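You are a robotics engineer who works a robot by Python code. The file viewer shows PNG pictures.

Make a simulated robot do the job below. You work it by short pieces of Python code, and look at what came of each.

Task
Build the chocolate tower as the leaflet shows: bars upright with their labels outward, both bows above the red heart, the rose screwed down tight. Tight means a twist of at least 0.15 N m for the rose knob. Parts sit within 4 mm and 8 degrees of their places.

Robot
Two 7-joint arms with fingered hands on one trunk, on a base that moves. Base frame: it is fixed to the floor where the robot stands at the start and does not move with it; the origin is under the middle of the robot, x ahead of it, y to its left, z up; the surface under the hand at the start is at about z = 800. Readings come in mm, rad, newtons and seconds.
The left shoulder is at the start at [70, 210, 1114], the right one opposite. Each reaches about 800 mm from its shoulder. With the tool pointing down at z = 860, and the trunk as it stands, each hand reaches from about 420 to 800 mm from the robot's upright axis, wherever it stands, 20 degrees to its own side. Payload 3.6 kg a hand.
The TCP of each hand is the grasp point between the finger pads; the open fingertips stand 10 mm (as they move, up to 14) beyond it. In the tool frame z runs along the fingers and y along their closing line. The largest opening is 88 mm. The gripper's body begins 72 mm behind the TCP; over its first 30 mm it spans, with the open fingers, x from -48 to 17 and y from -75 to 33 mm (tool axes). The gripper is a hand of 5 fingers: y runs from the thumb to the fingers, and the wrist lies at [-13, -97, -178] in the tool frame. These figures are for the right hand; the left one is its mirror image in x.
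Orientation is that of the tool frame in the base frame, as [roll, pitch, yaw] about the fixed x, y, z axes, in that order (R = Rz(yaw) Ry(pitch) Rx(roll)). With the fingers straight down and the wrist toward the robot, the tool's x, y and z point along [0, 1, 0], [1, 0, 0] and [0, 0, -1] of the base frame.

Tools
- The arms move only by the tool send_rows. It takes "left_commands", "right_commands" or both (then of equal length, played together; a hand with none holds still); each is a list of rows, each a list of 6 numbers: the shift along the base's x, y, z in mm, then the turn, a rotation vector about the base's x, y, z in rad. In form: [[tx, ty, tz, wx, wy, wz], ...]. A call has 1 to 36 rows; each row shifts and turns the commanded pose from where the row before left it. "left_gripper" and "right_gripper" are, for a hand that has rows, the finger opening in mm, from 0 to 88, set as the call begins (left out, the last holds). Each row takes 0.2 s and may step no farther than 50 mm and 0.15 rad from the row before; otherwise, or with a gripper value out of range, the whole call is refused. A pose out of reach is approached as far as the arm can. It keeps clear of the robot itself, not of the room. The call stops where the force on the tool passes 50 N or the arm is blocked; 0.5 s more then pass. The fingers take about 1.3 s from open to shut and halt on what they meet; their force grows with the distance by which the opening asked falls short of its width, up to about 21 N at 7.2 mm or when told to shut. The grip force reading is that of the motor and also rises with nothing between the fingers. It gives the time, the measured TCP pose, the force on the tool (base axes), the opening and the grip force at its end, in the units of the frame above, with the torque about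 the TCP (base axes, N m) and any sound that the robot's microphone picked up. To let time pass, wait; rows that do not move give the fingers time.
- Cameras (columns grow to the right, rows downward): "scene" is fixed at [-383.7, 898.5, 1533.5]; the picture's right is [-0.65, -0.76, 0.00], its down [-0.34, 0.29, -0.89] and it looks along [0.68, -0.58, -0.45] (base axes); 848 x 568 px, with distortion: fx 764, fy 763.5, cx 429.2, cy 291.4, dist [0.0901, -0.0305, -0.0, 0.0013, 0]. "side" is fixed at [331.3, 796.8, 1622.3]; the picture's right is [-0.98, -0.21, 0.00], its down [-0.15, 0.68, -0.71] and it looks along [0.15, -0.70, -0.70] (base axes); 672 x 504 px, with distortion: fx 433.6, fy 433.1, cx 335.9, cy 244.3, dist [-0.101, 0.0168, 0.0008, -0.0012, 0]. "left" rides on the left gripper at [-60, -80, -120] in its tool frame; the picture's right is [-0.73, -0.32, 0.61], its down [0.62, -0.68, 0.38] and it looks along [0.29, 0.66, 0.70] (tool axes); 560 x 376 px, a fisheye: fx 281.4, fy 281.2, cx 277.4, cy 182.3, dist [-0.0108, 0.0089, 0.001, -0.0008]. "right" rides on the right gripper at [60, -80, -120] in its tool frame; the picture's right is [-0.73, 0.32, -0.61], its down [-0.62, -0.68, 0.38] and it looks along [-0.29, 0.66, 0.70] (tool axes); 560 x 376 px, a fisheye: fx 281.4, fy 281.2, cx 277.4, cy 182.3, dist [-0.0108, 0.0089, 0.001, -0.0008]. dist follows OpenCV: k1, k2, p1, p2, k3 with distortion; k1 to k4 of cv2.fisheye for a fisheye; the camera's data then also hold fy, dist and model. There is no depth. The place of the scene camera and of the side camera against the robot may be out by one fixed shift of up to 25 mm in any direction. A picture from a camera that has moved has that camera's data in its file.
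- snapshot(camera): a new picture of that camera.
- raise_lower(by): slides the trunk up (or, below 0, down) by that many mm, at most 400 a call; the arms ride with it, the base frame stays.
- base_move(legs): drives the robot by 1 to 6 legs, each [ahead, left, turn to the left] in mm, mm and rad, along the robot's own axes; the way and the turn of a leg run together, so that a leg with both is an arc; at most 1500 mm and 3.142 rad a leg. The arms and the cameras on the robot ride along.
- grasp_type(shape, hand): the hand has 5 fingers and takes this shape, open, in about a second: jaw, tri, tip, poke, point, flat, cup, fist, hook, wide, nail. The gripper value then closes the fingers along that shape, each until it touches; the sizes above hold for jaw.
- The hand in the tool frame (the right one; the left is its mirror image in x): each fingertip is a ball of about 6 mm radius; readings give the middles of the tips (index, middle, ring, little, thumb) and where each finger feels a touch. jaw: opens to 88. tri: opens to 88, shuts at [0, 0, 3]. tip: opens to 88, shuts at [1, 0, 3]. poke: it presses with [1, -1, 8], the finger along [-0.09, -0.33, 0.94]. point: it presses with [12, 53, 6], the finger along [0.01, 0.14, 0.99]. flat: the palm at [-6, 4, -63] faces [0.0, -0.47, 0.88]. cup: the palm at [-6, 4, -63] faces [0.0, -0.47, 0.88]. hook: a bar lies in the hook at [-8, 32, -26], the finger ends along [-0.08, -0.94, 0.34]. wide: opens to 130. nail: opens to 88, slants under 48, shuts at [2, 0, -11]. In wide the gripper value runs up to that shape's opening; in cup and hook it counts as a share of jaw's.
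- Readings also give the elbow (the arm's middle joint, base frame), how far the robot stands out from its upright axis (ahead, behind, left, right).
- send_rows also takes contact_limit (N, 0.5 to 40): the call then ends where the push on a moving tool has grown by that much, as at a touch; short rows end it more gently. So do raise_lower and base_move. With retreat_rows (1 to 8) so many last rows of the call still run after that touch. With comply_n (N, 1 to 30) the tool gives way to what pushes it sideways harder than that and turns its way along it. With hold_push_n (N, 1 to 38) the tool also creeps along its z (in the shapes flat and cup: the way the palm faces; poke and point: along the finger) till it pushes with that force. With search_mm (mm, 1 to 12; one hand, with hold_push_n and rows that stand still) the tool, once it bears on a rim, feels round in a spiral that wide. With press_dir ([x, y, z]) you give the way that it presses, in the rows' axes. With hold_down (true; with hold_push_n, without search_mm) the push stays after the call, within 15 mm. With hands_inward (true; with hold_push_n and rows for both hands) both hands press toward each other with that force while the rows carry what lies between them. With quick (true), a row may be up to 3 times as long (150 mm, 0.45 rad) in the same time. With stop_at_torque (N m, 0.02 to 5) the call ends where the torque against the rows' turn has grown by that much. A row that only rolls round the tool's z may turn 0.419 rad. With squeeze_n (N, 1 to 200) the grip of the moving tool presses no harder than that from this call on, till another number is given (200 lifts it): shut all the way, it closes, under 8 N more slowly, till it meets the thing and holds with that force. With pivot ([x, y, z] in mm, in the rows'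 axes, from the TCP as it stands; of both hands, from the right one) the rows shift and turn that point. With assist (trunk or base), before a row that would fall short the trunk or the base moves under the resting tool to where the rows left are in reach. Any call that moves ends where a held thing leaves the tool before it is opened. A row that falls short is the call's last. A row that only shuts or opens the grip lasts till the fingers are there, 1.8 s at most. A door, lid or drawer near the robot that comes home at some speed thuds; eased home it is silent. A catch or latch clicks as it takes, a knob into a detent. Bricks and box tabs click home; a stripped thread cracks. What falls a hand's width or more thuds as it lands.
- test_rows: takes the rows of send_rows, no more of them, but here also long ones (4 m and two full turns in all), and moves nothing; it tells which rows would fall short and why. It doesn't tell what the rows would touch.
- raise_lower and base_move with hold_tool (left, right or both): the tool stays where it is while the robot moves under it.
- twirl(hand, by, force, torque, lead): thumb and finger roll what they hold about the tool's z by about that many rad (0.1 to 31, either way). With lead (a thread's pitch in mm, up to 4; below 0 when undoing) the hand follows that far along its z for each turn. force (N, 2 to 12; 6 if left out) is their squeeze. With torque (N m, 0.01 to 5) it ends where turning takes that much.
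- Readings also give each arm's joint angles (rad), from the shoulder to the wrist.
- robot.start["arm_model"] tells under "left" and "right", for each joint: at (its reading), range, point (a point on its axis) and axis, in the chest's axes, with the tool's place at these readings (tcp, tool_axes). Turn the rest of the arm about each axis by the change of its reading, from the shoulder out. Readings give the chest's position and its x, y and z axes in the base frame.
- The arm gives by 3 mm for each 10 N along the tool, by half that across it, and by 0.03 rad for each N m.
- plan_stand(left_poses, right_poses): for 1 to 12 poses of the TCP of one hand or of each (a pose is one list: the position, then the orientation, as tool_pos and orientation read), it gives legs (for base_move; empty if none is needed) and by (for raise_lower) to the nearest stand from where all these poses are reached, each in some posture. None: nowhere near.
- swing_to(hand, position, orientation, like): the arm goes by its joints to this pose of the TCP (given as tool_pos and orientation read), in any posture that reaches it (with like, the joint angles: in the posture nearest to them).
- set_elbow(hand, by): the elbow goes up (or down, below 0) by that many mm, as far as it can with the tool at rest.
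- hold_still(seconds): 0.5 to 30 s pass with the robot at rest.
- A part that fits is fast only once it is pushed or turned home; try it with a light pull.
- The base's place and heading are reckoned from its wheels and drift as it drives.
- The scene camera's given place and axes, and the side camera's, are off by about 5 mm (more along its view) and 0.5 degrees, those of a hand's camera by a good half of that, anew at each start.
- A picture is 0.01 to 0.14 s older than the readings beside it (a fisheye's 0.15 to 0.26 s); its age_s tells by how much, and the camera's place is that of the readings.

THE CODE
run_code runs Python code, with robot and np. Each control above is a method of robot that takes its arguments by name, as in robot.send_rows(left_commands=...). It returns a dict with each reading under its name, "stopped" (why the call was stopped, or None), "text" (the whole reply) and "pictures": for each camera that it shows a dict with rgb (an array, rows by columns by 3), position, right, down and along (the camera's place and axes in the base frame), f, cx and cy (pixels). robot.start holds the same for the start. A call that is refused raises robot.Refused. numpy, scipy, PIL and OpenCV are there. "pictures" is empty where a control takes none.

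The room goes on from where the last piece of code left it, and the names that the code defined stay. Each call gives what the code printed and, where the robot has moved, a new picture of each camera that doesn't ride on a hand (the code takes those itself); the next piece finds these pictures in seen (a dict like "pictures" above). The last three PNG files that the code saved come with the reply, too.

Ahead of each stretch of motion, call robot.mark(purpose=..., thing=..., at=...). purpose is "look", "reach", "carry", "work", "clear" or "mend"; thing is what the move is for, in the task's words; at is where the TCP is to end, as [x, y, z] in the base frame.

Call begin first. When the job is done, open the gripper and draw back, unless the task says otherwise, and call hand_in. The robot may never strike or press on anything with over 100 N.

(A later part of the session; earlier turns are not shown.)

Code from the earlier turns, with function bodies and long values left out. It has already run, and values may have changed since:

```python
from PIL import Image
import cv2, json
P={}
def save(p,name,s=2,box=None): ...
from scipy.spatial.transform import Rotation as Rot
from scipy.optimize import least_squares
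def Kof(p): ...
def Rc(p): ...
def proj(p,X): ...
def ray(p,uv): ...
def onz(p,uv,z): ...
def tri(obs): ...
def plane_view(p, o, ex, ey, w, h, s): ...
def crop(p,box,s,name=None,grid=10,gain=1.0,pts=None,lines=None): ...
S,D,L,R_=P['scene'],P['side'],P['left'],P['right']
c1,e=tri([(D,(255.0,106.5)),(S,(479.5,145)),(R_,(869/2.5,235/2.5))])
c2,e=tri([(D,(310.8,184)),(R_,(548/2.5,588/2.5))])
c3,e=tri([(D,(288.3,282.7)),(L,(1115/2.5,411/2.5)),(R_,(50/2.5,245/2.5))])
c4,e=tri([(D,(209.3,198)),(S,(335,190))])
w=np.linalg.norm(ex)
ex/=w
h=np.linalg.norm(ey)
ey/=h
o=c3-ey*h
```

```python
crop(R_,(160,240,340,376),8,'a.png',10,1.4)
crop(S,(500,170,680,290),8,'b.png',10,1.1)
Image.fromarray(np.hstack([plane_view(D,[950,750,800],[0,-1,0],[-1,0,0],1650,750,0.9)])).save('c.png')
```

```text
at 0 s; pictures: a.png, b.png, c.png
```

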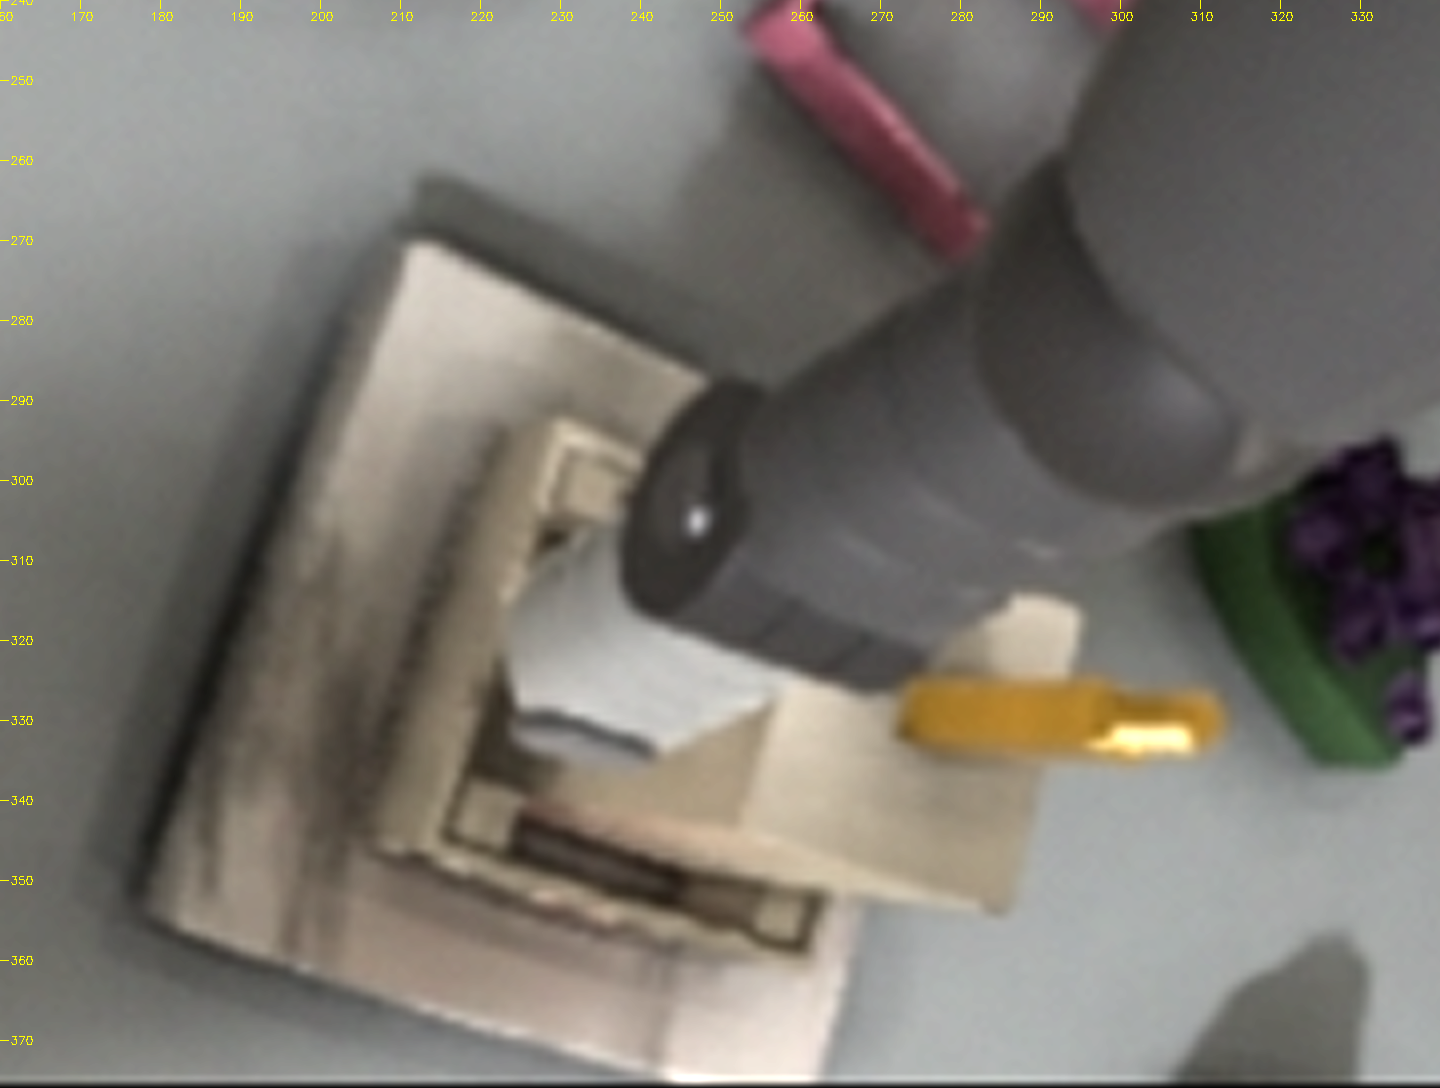

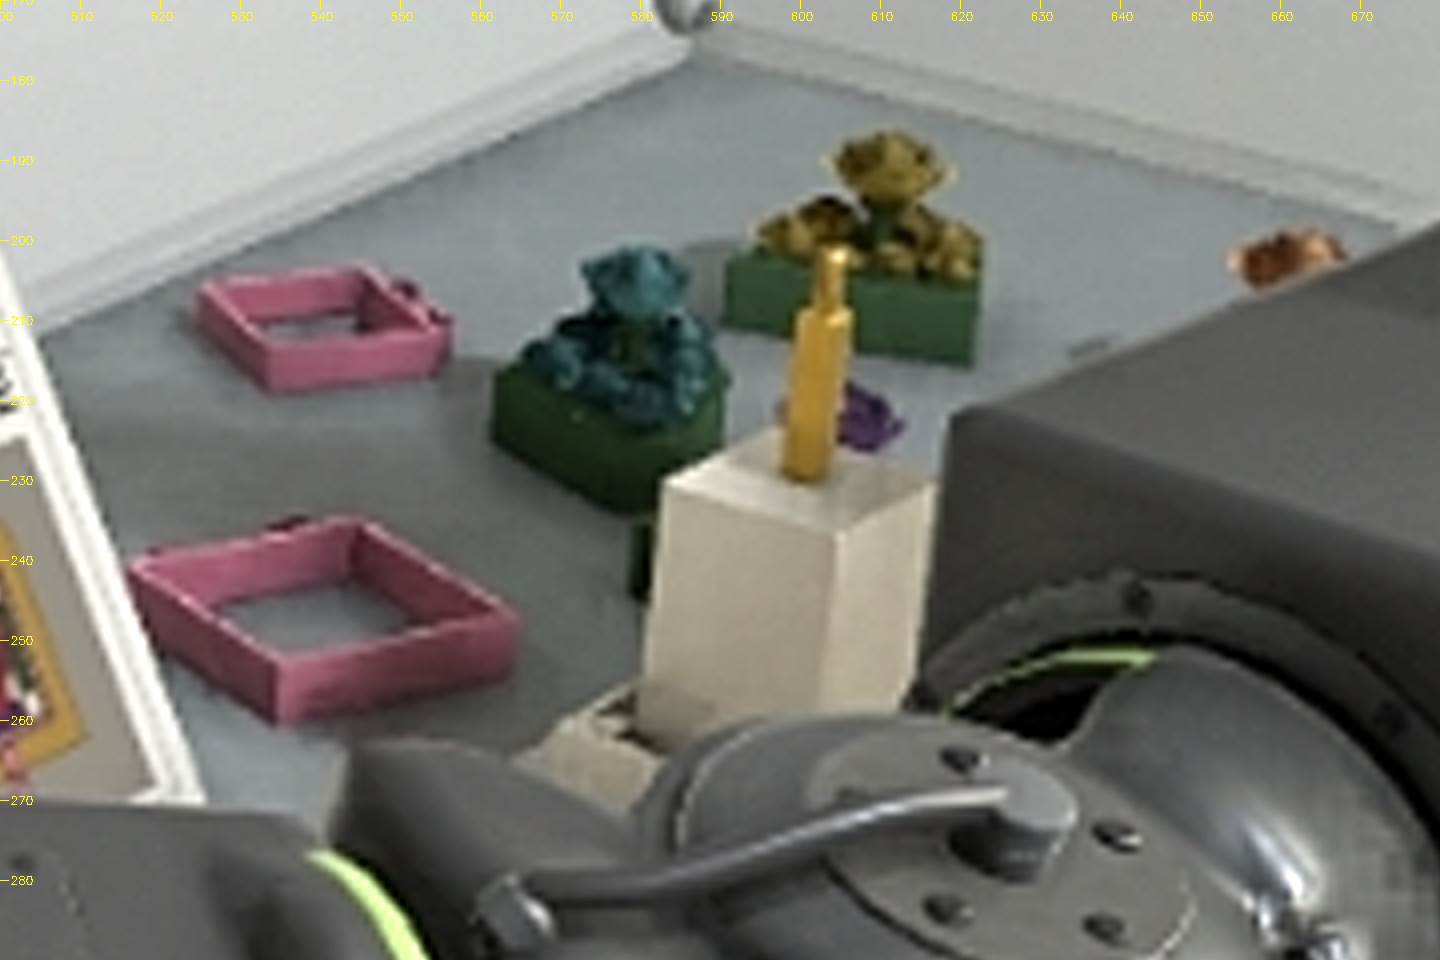

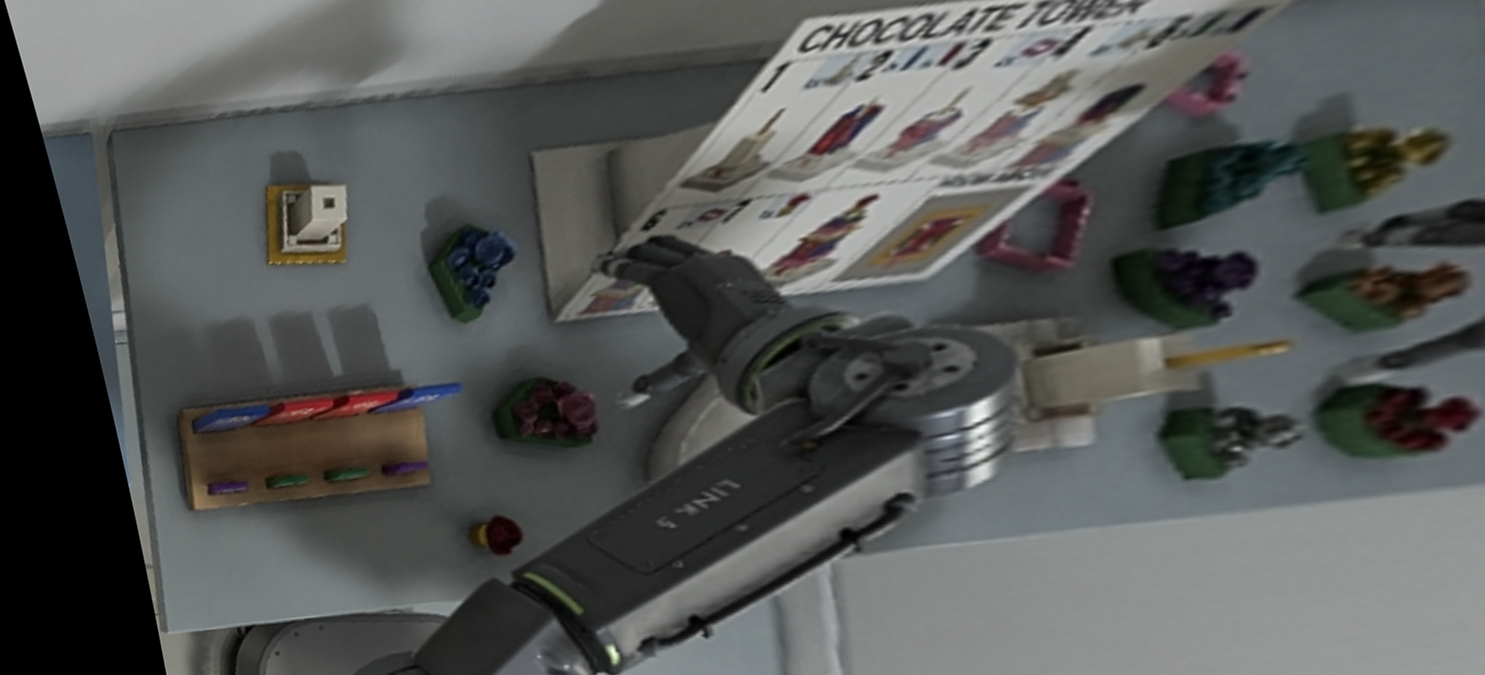

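```python
crop(S,(200,380,310,505),10,'a.png',10,1.2)
crop(S,(290,350,400,460),11,'b.png',10,1.2)
crop(D,(265,315,365,475),8,'c.png',10,1.3)
```

```text
at 0 s; pictures: a.png, b.png, c.png
```

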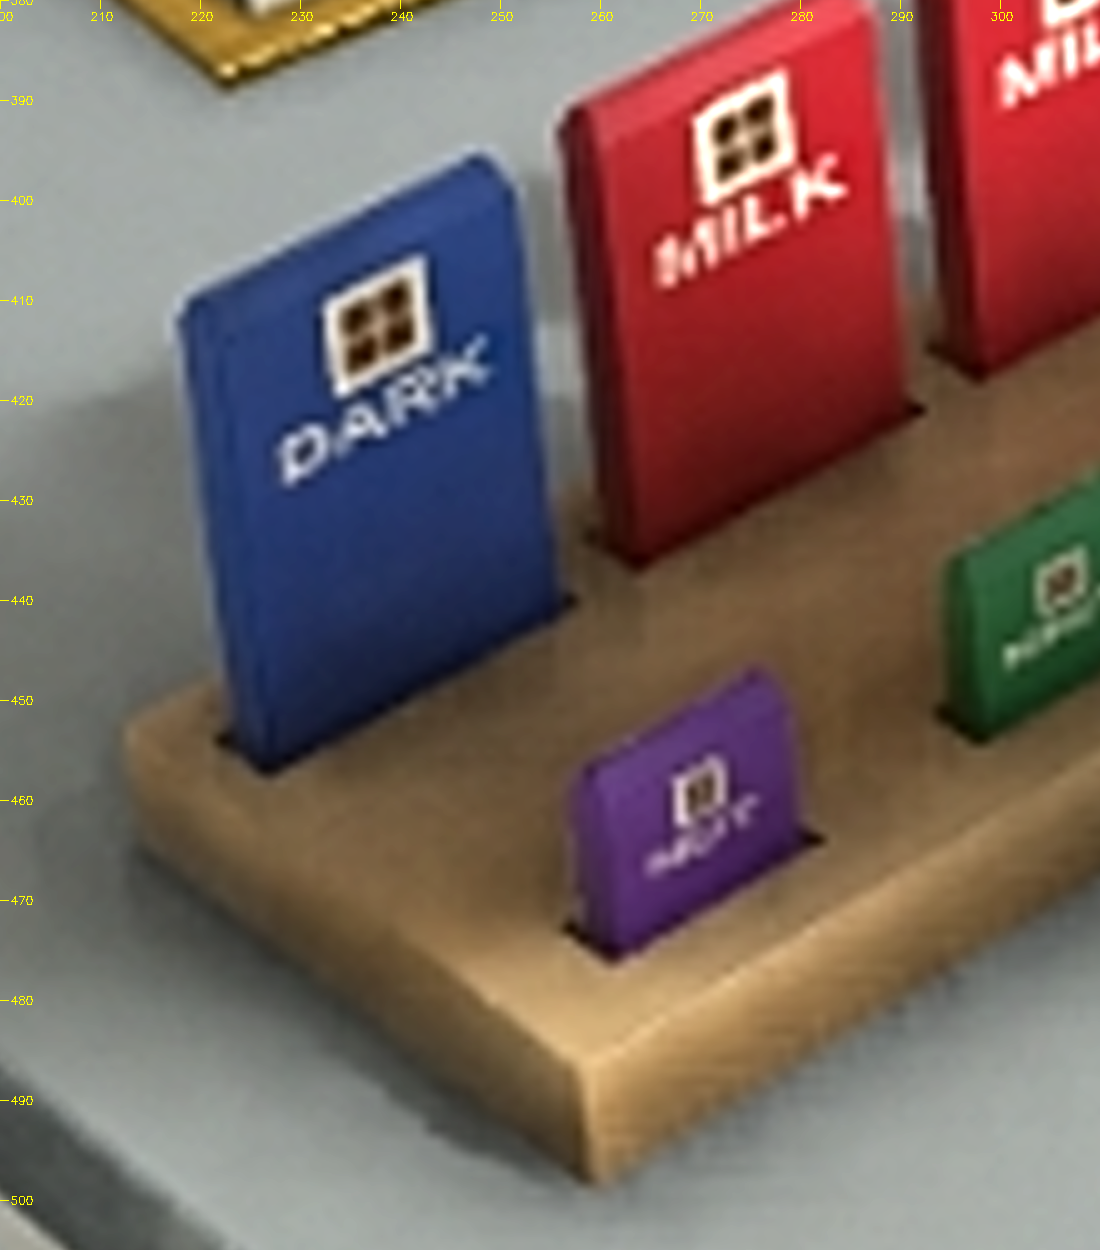

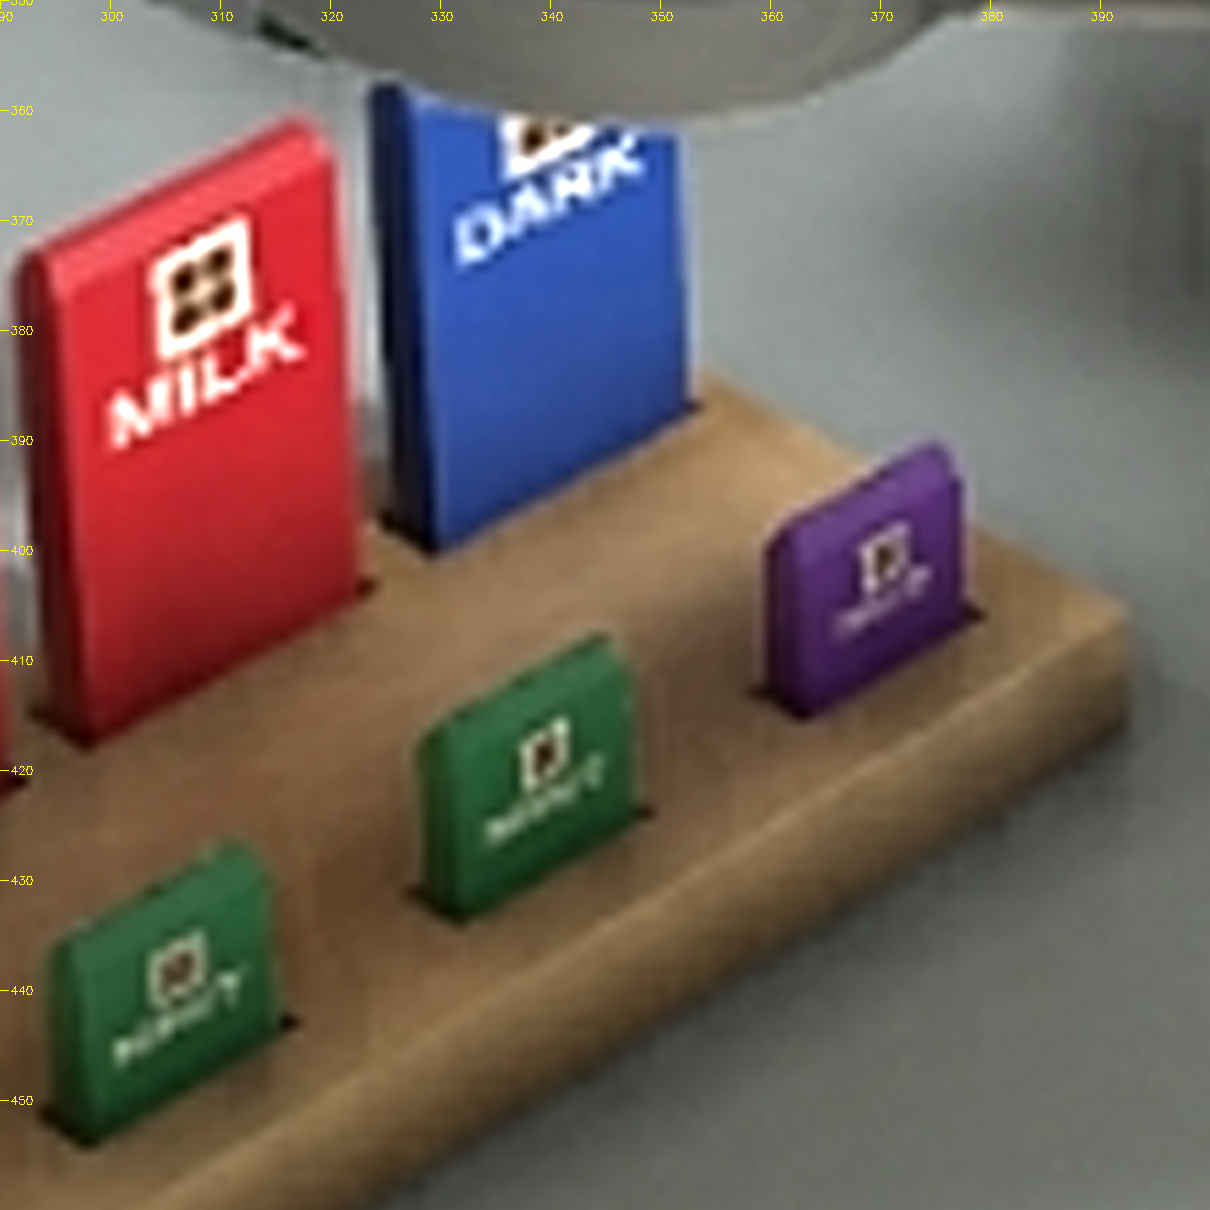

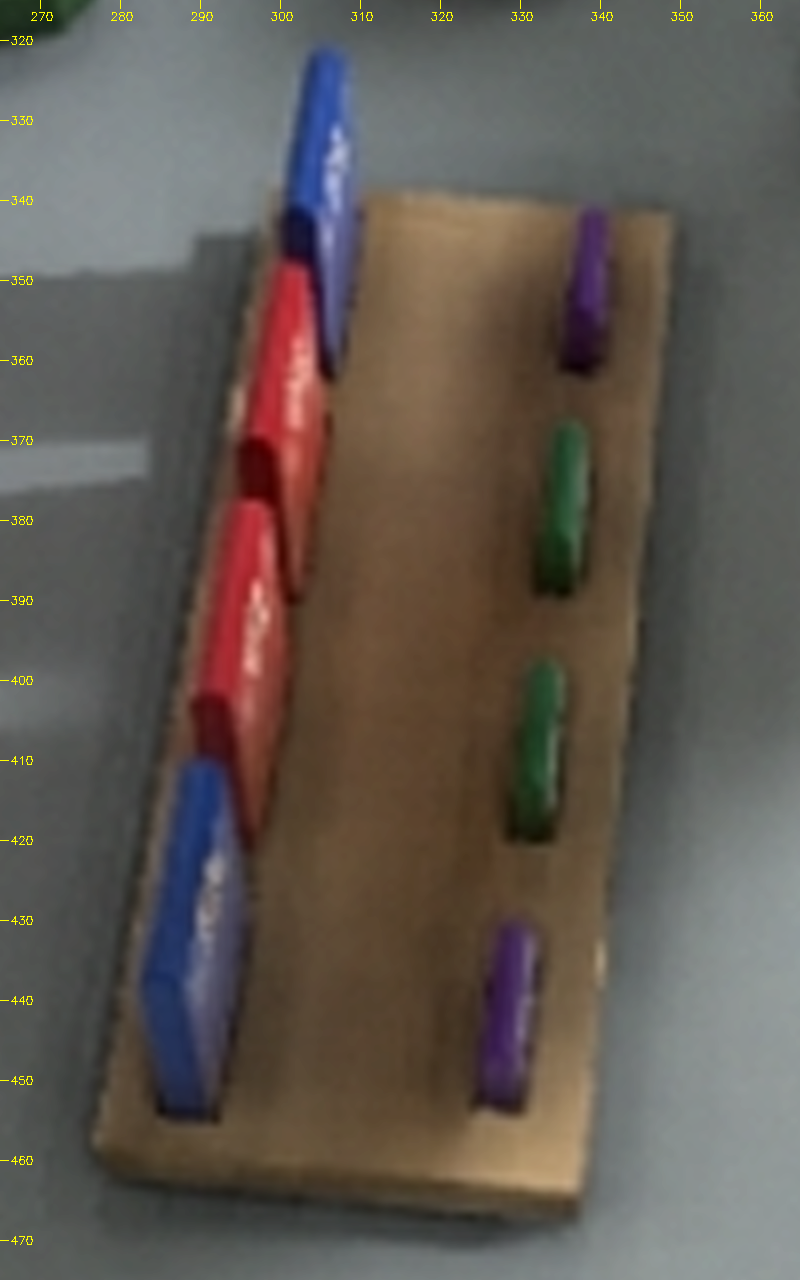

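```python
crop(S,(190,328,275,395),14,'a.png',10,1.0)
crop(D,(170,342,235,400),16,'b.png',10,1.0)
crop(L,(235,180,540,376),5,'c.png',10,1.3)
```

```text
at 0 s; pictures: a.png, b.png, c.png
```

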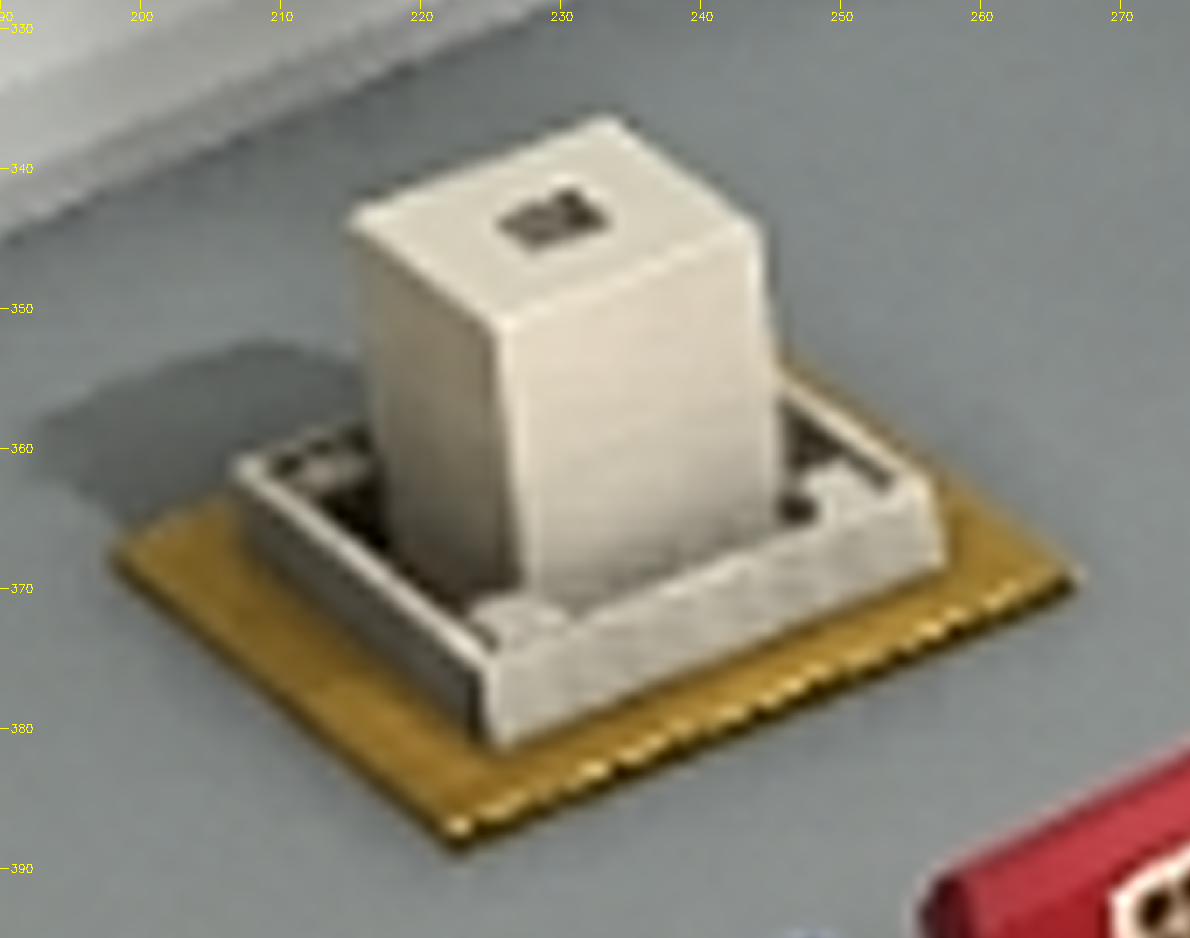

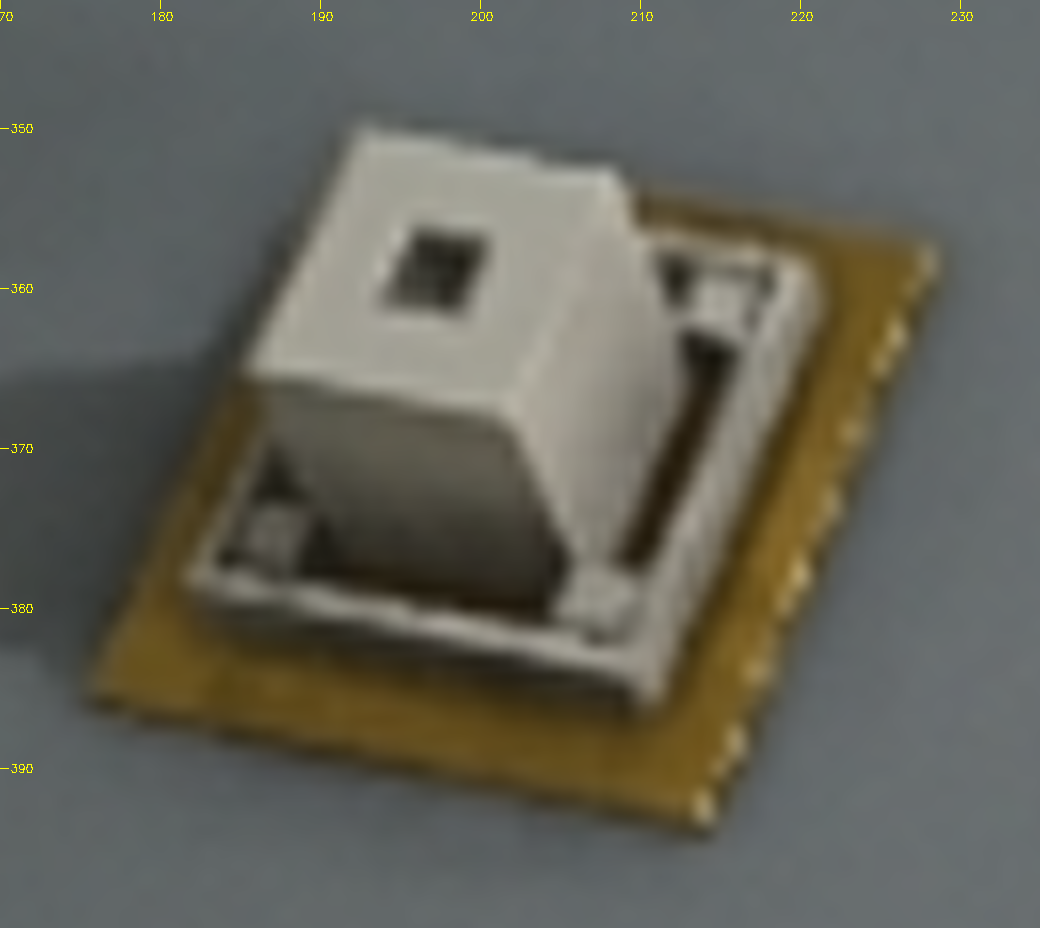

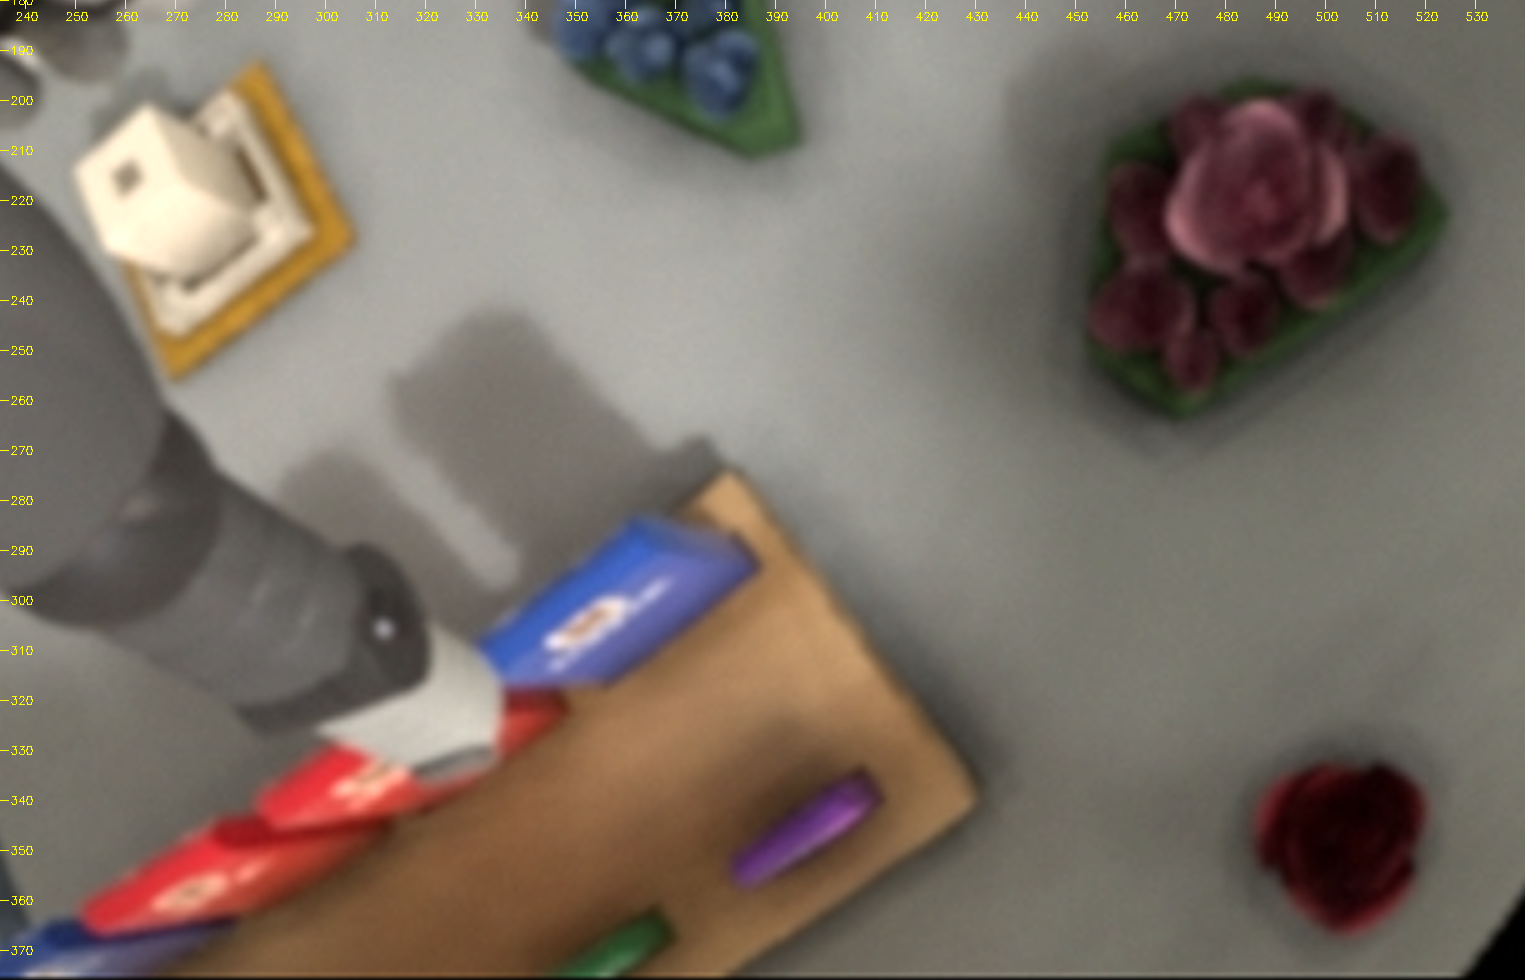

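```python
crop(D,(280,115,385,180),14,'a.png',10,1.2)
crop(S,(425,380,475,430),16,'b.png',10,1.5)
crop(D,(360,300,400,340),20,'c.png',10,1.8)
```

```text
at 0 s; pictures: a.png, b.png, c.png
```

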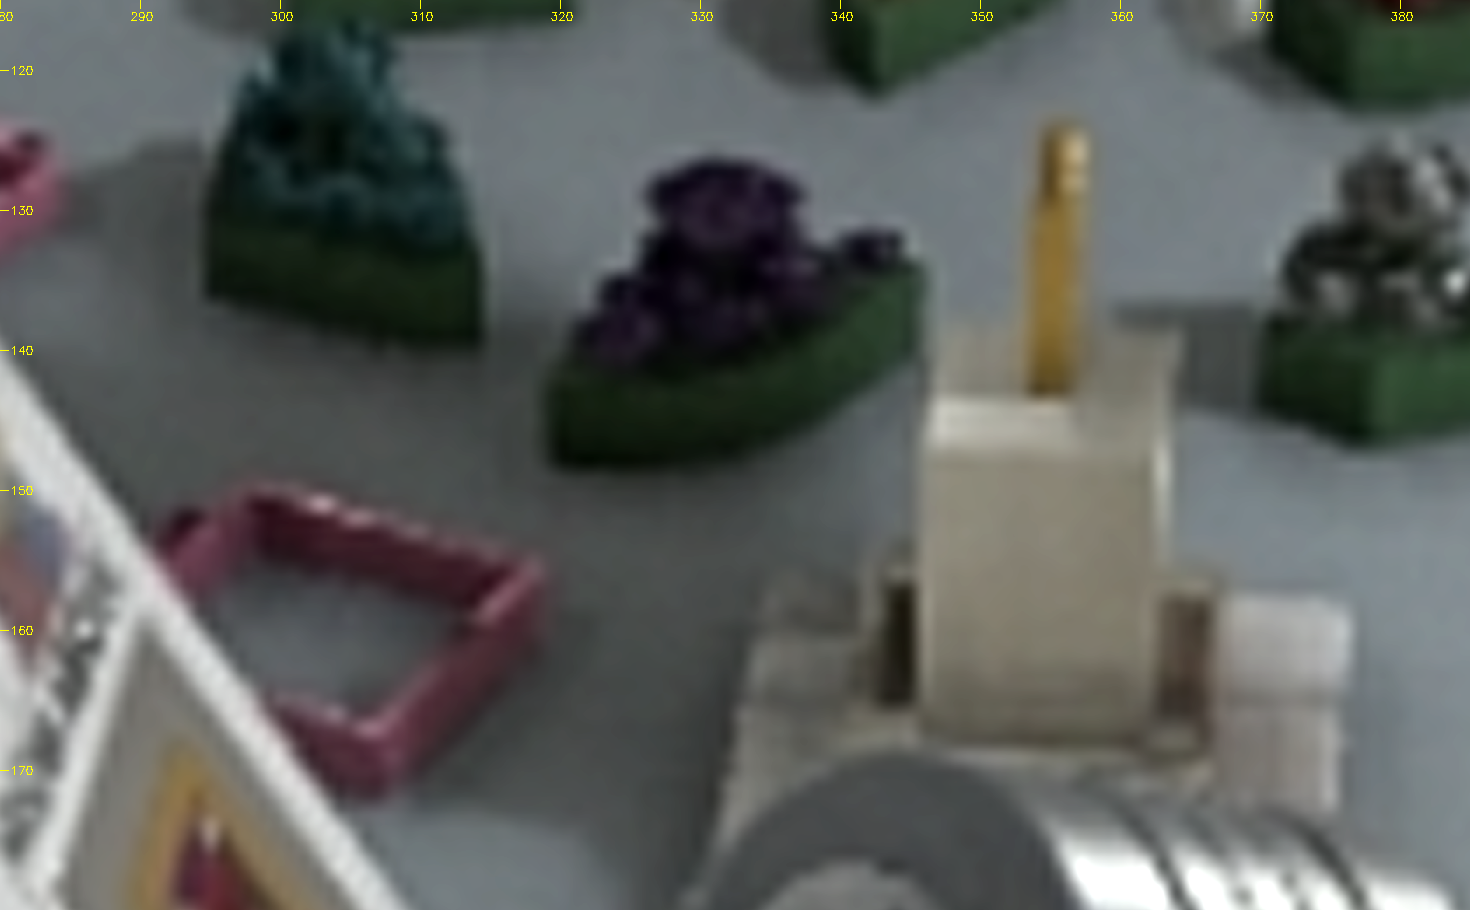

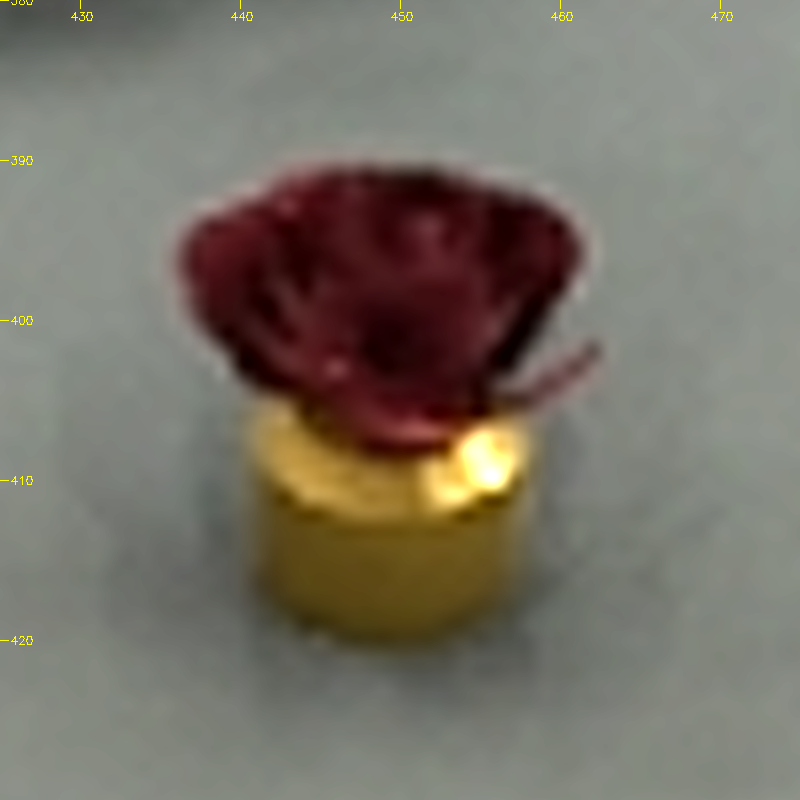

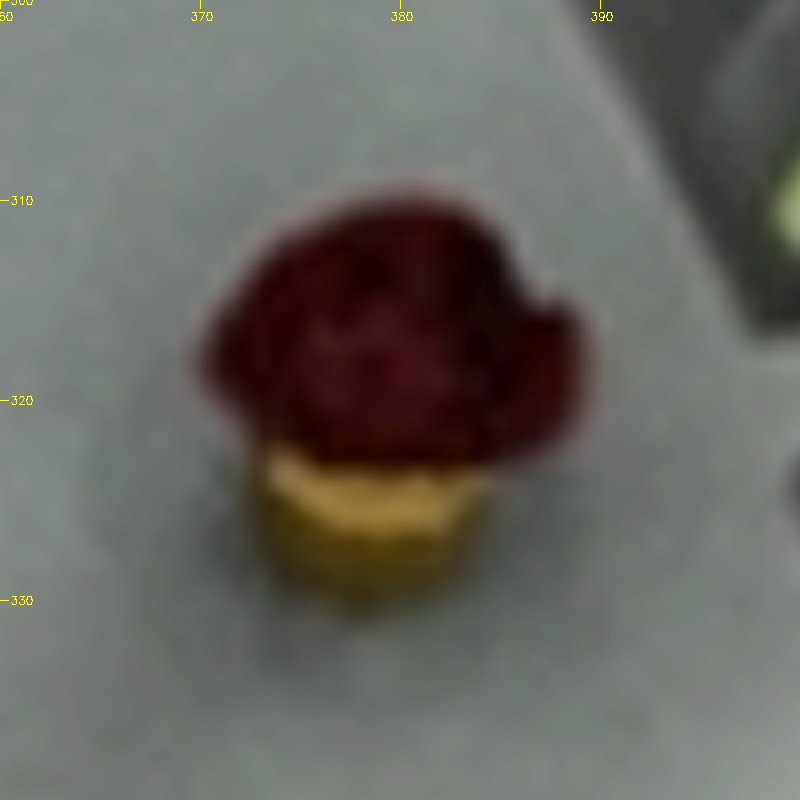

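```python
import copy
def Rz(a): return np.array([[np.cos(a),-np.sin(a),0],[np.sin(a),np.cos(a),0],[0,0,1.]])
PR={} # name:(init,prior sigma)
def par(n,v,s): PR[n]=[v,v,s]
for c,sp,sr in [('scene',5,.009),('side',5,.009),('left',3,.005),('right',3,.005)]:
    for i in range(3): par(f'{c}_p{i}',0,sp); par(f'{c}_r{i}',0,sr)
for i in range(3): par(f'shift{i}',0,14)
par('zt',800,15)
for n,v,s in [('T_x',700,99),('T_y',410,99),('T_a',0,1),('T_pl',43,20),('T_t',2.5,1),('T_w',31,20),('T_wh',14,9),('T_c',17,9),('T_ch',52,20),
  ('K_x',460,99),('K_y',410,99),('K_a',.1,1),('K_hu',55,20),('K_hv',135,30),('K_h',20,9),
  ('S_x',520,99),('S_y',-350,99),('S_a',0.1,1),('S_pl',70,20),('S_ph',20,9),('S_w',42,20),('S_wh',40,20),('S_c',26,9),('S_ch',110,30),('S_sh',160,30),('S_tip',180,30)]: par(n,v,s)
def V(): return {k:v[0] for k,v in PR.items()}
def cam(p,name,q=None):
    q=q or V(); o=dict(p); R=Rc(p)
    dp=np.array([q[f'{name}_p{i}'] for i in range(3)]); dr=np.array([q[f'{name}_r{i}'] for i in range(3)])
    pos=p['position']+dp@R
    if name in('scene','side'): pos=pos+np.array([q[f'shift{i}'] for i in range(3)])
    R2=Rot.from_rotvec(dr).as_matrix()@R
    o['position']=pos;o['right'],o['down'],o['along']=R2
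    return o
def W(q,ob,u,v,h): return np.array([q[ob+'_x'],q[ob+'_y'],q['zt']])+Rz(q[ob+'_a'])@np.array([u,v,h])
def sq(ob,hw,hh,su,sv,hv=None):
    return lambda q: W(q,ob,su*q[ob+'_'+hw],sv*q[ob+'_'+(hv or hw)],q[ob+'_'+hh] if hh else 0)
def free(n,X):
    for i in range(3):
        if f'{n}{i}' not in PR: par(f'{n}{i}',X[i],200)
    return lambda q: np.array([q[f'{n}{i}'] for i in range(3)])
OBS=[]
def ob(p,name,fn,uv,s=0.6,tag=''): OBS.append((p,name,fn,np.array(uv,float),s,tag))
def many(p,name,o,hw,hh,lst,hv=None,s=0.6):
    for su,sv,u,v in lst: ob(p,name,sq(o,hw,hh,su,sv,hv),(u,v),s,f'{name} {o} {hw} {hh} {su} {sv}')
many(S,'scene','T','pl','t',[(1,1,197.6,367.6),(-1,1,222.6,387.6),(-1,-1,267.5,368.9)])
many(S,'scene','T','pl',None,[(-1,1,222.6,389.3)])
many(S,'scene','T','c','ch',[(1,1,214.8,343.6),(1,-1,233.4,336.1),(-1,-1,244.6,343.9),(-1,1,225.7,351.2)])
many(S,'scene','T','w','wh',[(1,1,206.4,361),(-1,1,224.6,375.5),(-1,-1,256.6,362.5)])
many(S,'scene','T','w','t',[(-1,1,225.4,381.7),(-1,-1,257.6,368.1)])
many(D,'side','T','pl','t',[(1,1,175.1,385.4),(-1,1,214.2,393.5),(-1,-1,228.9,357)])
many(D,'side','T','c','ch',[(1,1,185.2,365.3),(1,-1,192.4,349.8),(-1,-1,208.4,352.5),(-1,1,201.7,368.1),(0,0,197.3,359)])
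many(D,'side','T','w','wh',[(1,1,181.4,378.4),(-1,1,210.3,384.5),(-1,-1,220.5,358.1)])
many(L,'left','T','pl','t',[(1,-1,286.6,192),(-1,-1,306.6,227.6),(-1,1,269.6,256.4)])
many(L,'left','T','c','ch',[(0,0,260.2,215.4),(1,-1,264.6,200.4),(1,1,249.6,214.4)])
many(S,'scene','K','hu','h',[(1,1,212.3,452.8),(-1,1,258.7,486.8),(-1,-1,392.7,405),(1,-1,354.1,383.5)],'hv')
many(S,'scene','K','hu',None,[(-1,1,259.7,499),(-1,-1,392.7,415.5)],'hv',1)
many(D,'side','K','hu','h',[(1,1,276.5,458.8),(-1,1,337.9,463.5),(-1,-1,349.4,341.5),(1,-1,299,338.4)],'hv')
many(L,'left','K','hu','h',[(1,-1,381,273.6),(-1,-1,430.6,339.6)],'hv')
many(R_,'right','S','pl','ph',[(1,1,211.5,270),(-1,1,178.5,354)])
many(R_,'right','S','w','wh',[(1,1,229.4,291.9),(-1,1,211.9,346.3),(-1,-1,261.9,360)],s=1)
many(R_,'right','S','c','ch',[(-1,1,252.5,343.1),(-1,-1,286.5,354),(1,-1,295.6,315.9)])
many(R_,'right','S','c','tip',[(0,0,309.5,330)],s=1.5)
many(S,'scene','S','c','ch',[(1,1,582.9,230.9),(-1,1,604.4,236.5),(-1,-1,617.1,230.4)])
many(S,'scene','S','c','tip',[(0,0,604.1,201.5)]);many(S,'scene','S','c','sh',[(0,0,603.1,209)])
many(D,'side','S','c','ch',[(1,1,345.9,146.9),(-1,1,363.2,147.5),(-1,-1,364.4,138.7),(1,-1,347.1,138.2)])
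many(D,'side','S','c','tip',[(0,0,356.1,124.5)])
many(D,'side','S','pl','ph',[(-1,-1,376.4,157.7),(1,-1,334.9,156.1)])
many(D,'side','S','w','wh',[(-1,-1,367.3,155.5),(1,-1,342.5,154.3)])
f1=free('lf1',c1);f2=free('lf2',c2);f3=free('lf3',c3)
ob(D,'side',f1,(255,106.5),1,'lf1');ob(S,'scene',f1,(479.5,145),1,'lf1');ob(R_,'right',f1,(869/2.5-.3,235/2.5-.3),1,'lf1')
ob(D,'side',f2,(310.8,184),1,'lf2');ob(R_,'right',f2,(548/2.5-.3,588/2.5-.3),1,'lf2')
ob(D,'side',f3,(288.3,282.7),1,'lf3');ob(L,'left',f3,(1115/2.5-.3,411/2.5-.3),1,'lf3');ob(R_,'right',f3,(50/2.5-.3,245/2.5-.3),1,'lf3')
EXTRA=[]
def solve(show=1.3,keys=None):
    ks=keys or list(PR); base=V()
    def res(x):
        q=dict(base); q.update(zip(ks,x)); r=[]; cache={}
        for p,n,fn,uv,s,t in OBS:
            if id(p) not in cache: cache[id(p)]=cam(p,n,q)
            r+=list((proj(cache[id(p)],fn(q))-uv)/s)
        for fn in EXTRA: r+=list(np.atleast_1d(fn(q)))
        r+=[(q[k]-PR[k][1])/PR[k][2] for k in ks]
        return np.array(r)
    sol=least_squares(res,[base[k] for k in ks],loss='soft_l1',f_scale=2,x_scale=[min(PR[k][2],5) for k in ks])
    for k,v in zip(ks,sol.x): PR[k][0]=v
    cov=np.linalg.inv(sol.jac.T@sol.jac); sd=dict(zip(ks,np.sqrt(np.diag(cov))))
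    q=V()
    for p,n,fn,uv,s,t in OBS:
        e=proj(cam(p,n,q),fn(q))-uv
        if np.abs(e).max()>show: print('  resid',t,e.round(1))
    return sd
sd=solve()
print({k:(round(v,3 if abs(v)<1 else 1),round(sd[k],3 if sd[k]<.1 else 1)) for k,v in V().items()})
```

```text
resid scene K hu h 1 -1 [-7.1 -3.6]
{'scene_p0': (np.float64(-0.324), np.float64(4.2)), 'scene_r0': (np.float64(-0.001), np.float64(0.004)), 'scene_p1': (np.float64(2.4), np.float64(4.5)), 'scene_r1': (np.float64(-0.005), np.float64(0.004)), 'scene_p2': (np.float64(0.82), np.float64(4.2)), 'scene_r2': (np.float64(0.008), np.float64(0.003)), 'side_p0': (np.float64(0.605), np.float64(4.4)), 'side_r0': (np.float64(-0.007), np.float64(0.004)), 'side_p1': (np.float64(-2.8), np.float64(4.3)), 'side_r1': (np.float64(0.002), np.float64(0.005)), 'side_p2': (np.float64(-1.0), np.float64(3.9)), 'side_r2': (np.float64(0.002), np.float64(0.004)), 'left_p0': (np.float64(-0.671), np.float64(2.6)), 'left_r0': (np.float64(-0.001), np.float64(0.004)), 'left_p1': (np.float64(0.041), np.float64(2.6)), 'left_r1': (np.float64(0.001), np.float64(0.004)), 'left_p2': (np.float64(-0.396), np.float64(2.5)), 'left_r2': (np.float64(-0.001), np.float64(0.004)), 'right_p0': (np.float64(-0.393), np.float64(2.7)), 'right_r0': (np.float64(-0.002), np.float64(0.004)), 'right_p1': (np.float64(0.205), np.float64(2.6)), 'right_r1': (np.float64(0.0), np.float64(0.004)), 'right_p2': (np.float64(0.736), np.float64(2.6)), 'right_r2': (np.float64(-0.002), np.float64(0.004)), 'shift0': (np.float64(-2.9), np.float64(6.5)), 'shift1': (np.float64(-6.6), np.float64(7.6)), 'shift2': (np.float64(1.6), np.float64(6.0)), 'zt': (np.float64(801.9), np.float64(4.1)), 'T_x': (np.float64(702.0), np.float64(3.6)), 'T_y': (np.float64(396.7), np.float64(3.7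)), 'T_a': (np.float64(0.034), np.float64(0.007)), 'T_pl': (np.float64(43.3), np.float64(0.4)), 'T_t': (np.float64(3.0), np.float64(0.8)), 'T_w': (np.float64(31.2), np.float64(0.4)), 'T_wh': (np.float64(15.7), np.float64(1.0)), 'T_c': (np.float64(18.2), np.float64(0.3)), 'T_ch': (np.float64(52.6), np.float64(1.0)), 'K_x': (np.float64(450.8), np.float64(2.8)), 'K_y': (np.float64(403.1), np.float64(3.7)), 'K_a': (np.float64(0.117), np.float64(0.005)), 'K_hu': (np.float64(54.7), np.float64(0.6)), 'K_hv': (np.float64(129.9), np.float64(1.1)), 'K_h': (np.float64(19.3), np.float64(1.2)), 'S_x': (np.float64(519.4), np.float64(3.0)), 'S_y': (np.float64(-382.6), np.float64(4.4)), 'S_a': (np.float64(0.115), np.float64(0.007)), 'S_pl': (np.float64(70.0), np.float64(1.0)), 'S_ph': (np.float64(19.4), np.float64(3.8)), 'S_w': (np.float64(41.5), np.float64(0.8)), 'S_wh': (np.float64(48.2), np.float64(3.6)), 'S_c': (np.float64(26.5), np.float64(0.4)), 'S_ch': (np.float64(119.4), np.float64(3.2)), 'S_sh': (np.float64(167.2), np.float64(3.5)), 'S_tip': (np.float64(182.9), np.float64(3.3)), 'lf10': (np.float64(790.6), np.float64(4.9)), 'lf11': (np.float64(-279.4), np.float64(3.9)), 'lf12': (np.float64(1065.0), np.float64(3.3)), 'lf20': (np.float64(643.9), np.float64(4.3)), 'lf21': (np.float64(-294.0), np.float64(4.5)), 'lf22': (np.float64(806.2), np.float64(6.4)), 'lf30': (np.float64(593.7), np.float64(3.1)), 'lf31': (np.float64(119.5), np.float64(3.0)), 'lf32': (np.float64(805.4), np.float64(4.7))}
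at 0 s; pictures: none, as the robot has not moved
```

```python
OBS[:]=[o for o in OBS if o[5]!='scene K hu h 1 -1']
sd=solve(); q=V()
def loc(o,X,q=None):
    q=q or V(); return (np.asarray(X)-np.array([q[o+'_x'],q[o+'_y'],q['zt']]))@Rz(q[o+'_a'])
Sc,Dc,Lc,Rcc=cam(S,'scene'),cam(D,'side'),cam(L,'left'),cam(R_,'right')
zz=q['zt']+q['K_h']
sl={'b1':[(221.5,454.1),(226.8,457.8),(258,440.1)],'r1':[(258.3,433.7),(263.5,437.3),(292.7,421)],'r2':[(292.7,414.9),(298,418.4),(324.4,403.4)],'b2':[(324.1,397.3),(329.3,400.7),(354.3,386.8)],
'p1':[(256.2,472.8),(261.2,476.7),(282.6,463.9)],'g1':[(293.3,451.4),(298,454.5),(317.3,442.8)],'g2':[(327.1,431.2),(331.6,434.1),(349.5,423.8)],'p2':[(358.2,412.9),(363,415.6),(379.7,405.9)]}
for k,v in sl.items():
    X=loc('K',onz(Sc,v,zz)); print(k,X[:,:2].round(1).tolist(),'centre',((X[0]+X[2])/2).round(1))
def onu(p,uv,o,u):
    q=V(); n=Rz(q[o+'_a'])[:,0]; v=ray(p,uv); P_=W(q,o,u,0,0); t=(P_-p['position'])@n/(v@n); return loc(o,p['position']+t*v)
def onv(p,uv,o,vv):
    q=V(); n=Rz(q[o+'_a'])[:,1]; v=ray(p,uv); P_=W(q,o,0,vv,0); t=(P_-p['position'])@n/(v@n); return loc(o,p['position']+t*v)
for u in (30,33,36,39): print(u,[onu(Sc,x,'K',u).round(1) for x in [(251.7,399),(248,395.2),(217.8,412),(295.3,377.3),(320.5,365.5),(317,360.7),(292,372.8)]])
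for u in (-39,-36,-33,-30): print(u,[onu(Sc,x,'K',u).round(1) for x in [(279,450),(276,446.5),(257,458.5),(377.5,393.5),(375,390),(359.3,399.5)]])
```

```text
resid right S pl ph -1 1 [1.4 0.7]
b1 [[41.9, 122.9], [29.3, 122.6], [29.7, 68.4]] centre [35.8 95.7 20.1]
r1 [[42.0, 58.9], [29.2, 58.9], [29.0, 4.3]] centre [35.5 31.6 20.1]
r2 [[41.5, -5.6], [28.3, -5.4], [28.8, -59.2]] centre [ 35.2 -32.4  20.1]
b2 [[42.1, -70.0], [28.7, -69.4], [28.5, -123.6]] centre [ 35.3 -96.8  20.1]
p1 [[-28.4, 114.1], [-40.2, 114.3], [-40.3, 77.6]] centre [-34.4  95.8  20.1]
g1 [[-29.6, 50.0], [-40.1, 49.8], [-40.0, 13.6]] centre [-34.8  31.8  20.1]
g2 [[-29.4, -14.5], [-39.8, -14.4], [-40.6, -49.9]] centre [-35.  -32.2  20.1]
p2 [[-29.7, -78.2], [-40.4, -78.4], [-41.0, -114.2]] centre [-35.4 -96.2  20.1]
30 [array([30. , 71.2, 94.6]), array([ 30. ,  76.6, 103.9]), array([ 30. , 126.7, 101.4]), array([30. , -7.8, 93.7]), array([ 30. , -57.1,  91.8]), array([ 30. , -50.9, 103.4]), array([ 30. ,  -2.4, 104.2])]
33 [array([33. , 69.3, 92.3]), array([ 33. ,  74.7, 101.5]), array([ 33. , 125. ,  99.1]), array([ 33. , -10. ,  91.3]), array([ 33. , -59.5,  89.4]), array([ 33. , -53.3, 101. ]), array([ 33. ,  -4.6, 101.9])]
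36 [array([36. , 67.4, 89.9]), array([36. , 72.8, 99.2]), array([ 36. , 123.3,  96.7]), array([ 36. , -12.2,  88.9]), array([ 36. , -61.9,  87. ]), array([ 36. , -55.6,  98.7]), array([36. , -6.8, 99.6])]
39 [array([39. , 65.5, 87.5]), array([39. , 70.9, 96.9]), array([ 39. , 121.6,  94.4]), array([ 39. , -14.4,  86.5]), array([ 39. , -64.3,  84.6]), array([ 39. , -58. ,  96.3]), array([39. , -9. , 97.2])]
-39 [array([-39. ,  80.6,  45.6]), array([-39. ,  84.9,  54.3]), array([-39. , 117.1,  52.7]), array([ -39. , -112. ,   43.9]), array([ -39. , -106.8,   53.1]), array([-39. , -73.2,  52.3])]
-36 [array([-36. ,  78.5,  42.8]), array([-36. ,  82.9,  51.5]), array([-36. , 115.2,  49.9]), array([ -36. , -114.9,   41.1]), array([ -36. , -109.7,   50.3]), array([-36. , -75.9,  49.5])]
-33 [array([-33. ,  76.5,  40. ]), array([-33. ,  80.9,  48.7]), array([-33. , 113.3,  47.1]), array([ -33. , -117.7,   38.3]), array([ -33. , -112.5,   47.6]), array([-33. , -78.6,  46.7])]
-30 [array([-30. ,  74.4,  37.2]), array([-30. ,  78.8,  46. ]), array([-30. , 111.4,  44.3]), array([ -30. , -120.6,   35.5]), array([ -30. , -115.3,   44.8]), array([-30. , -81.3,  44. ])]
at 0 s; pictures: none, as the robot has not moved
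```

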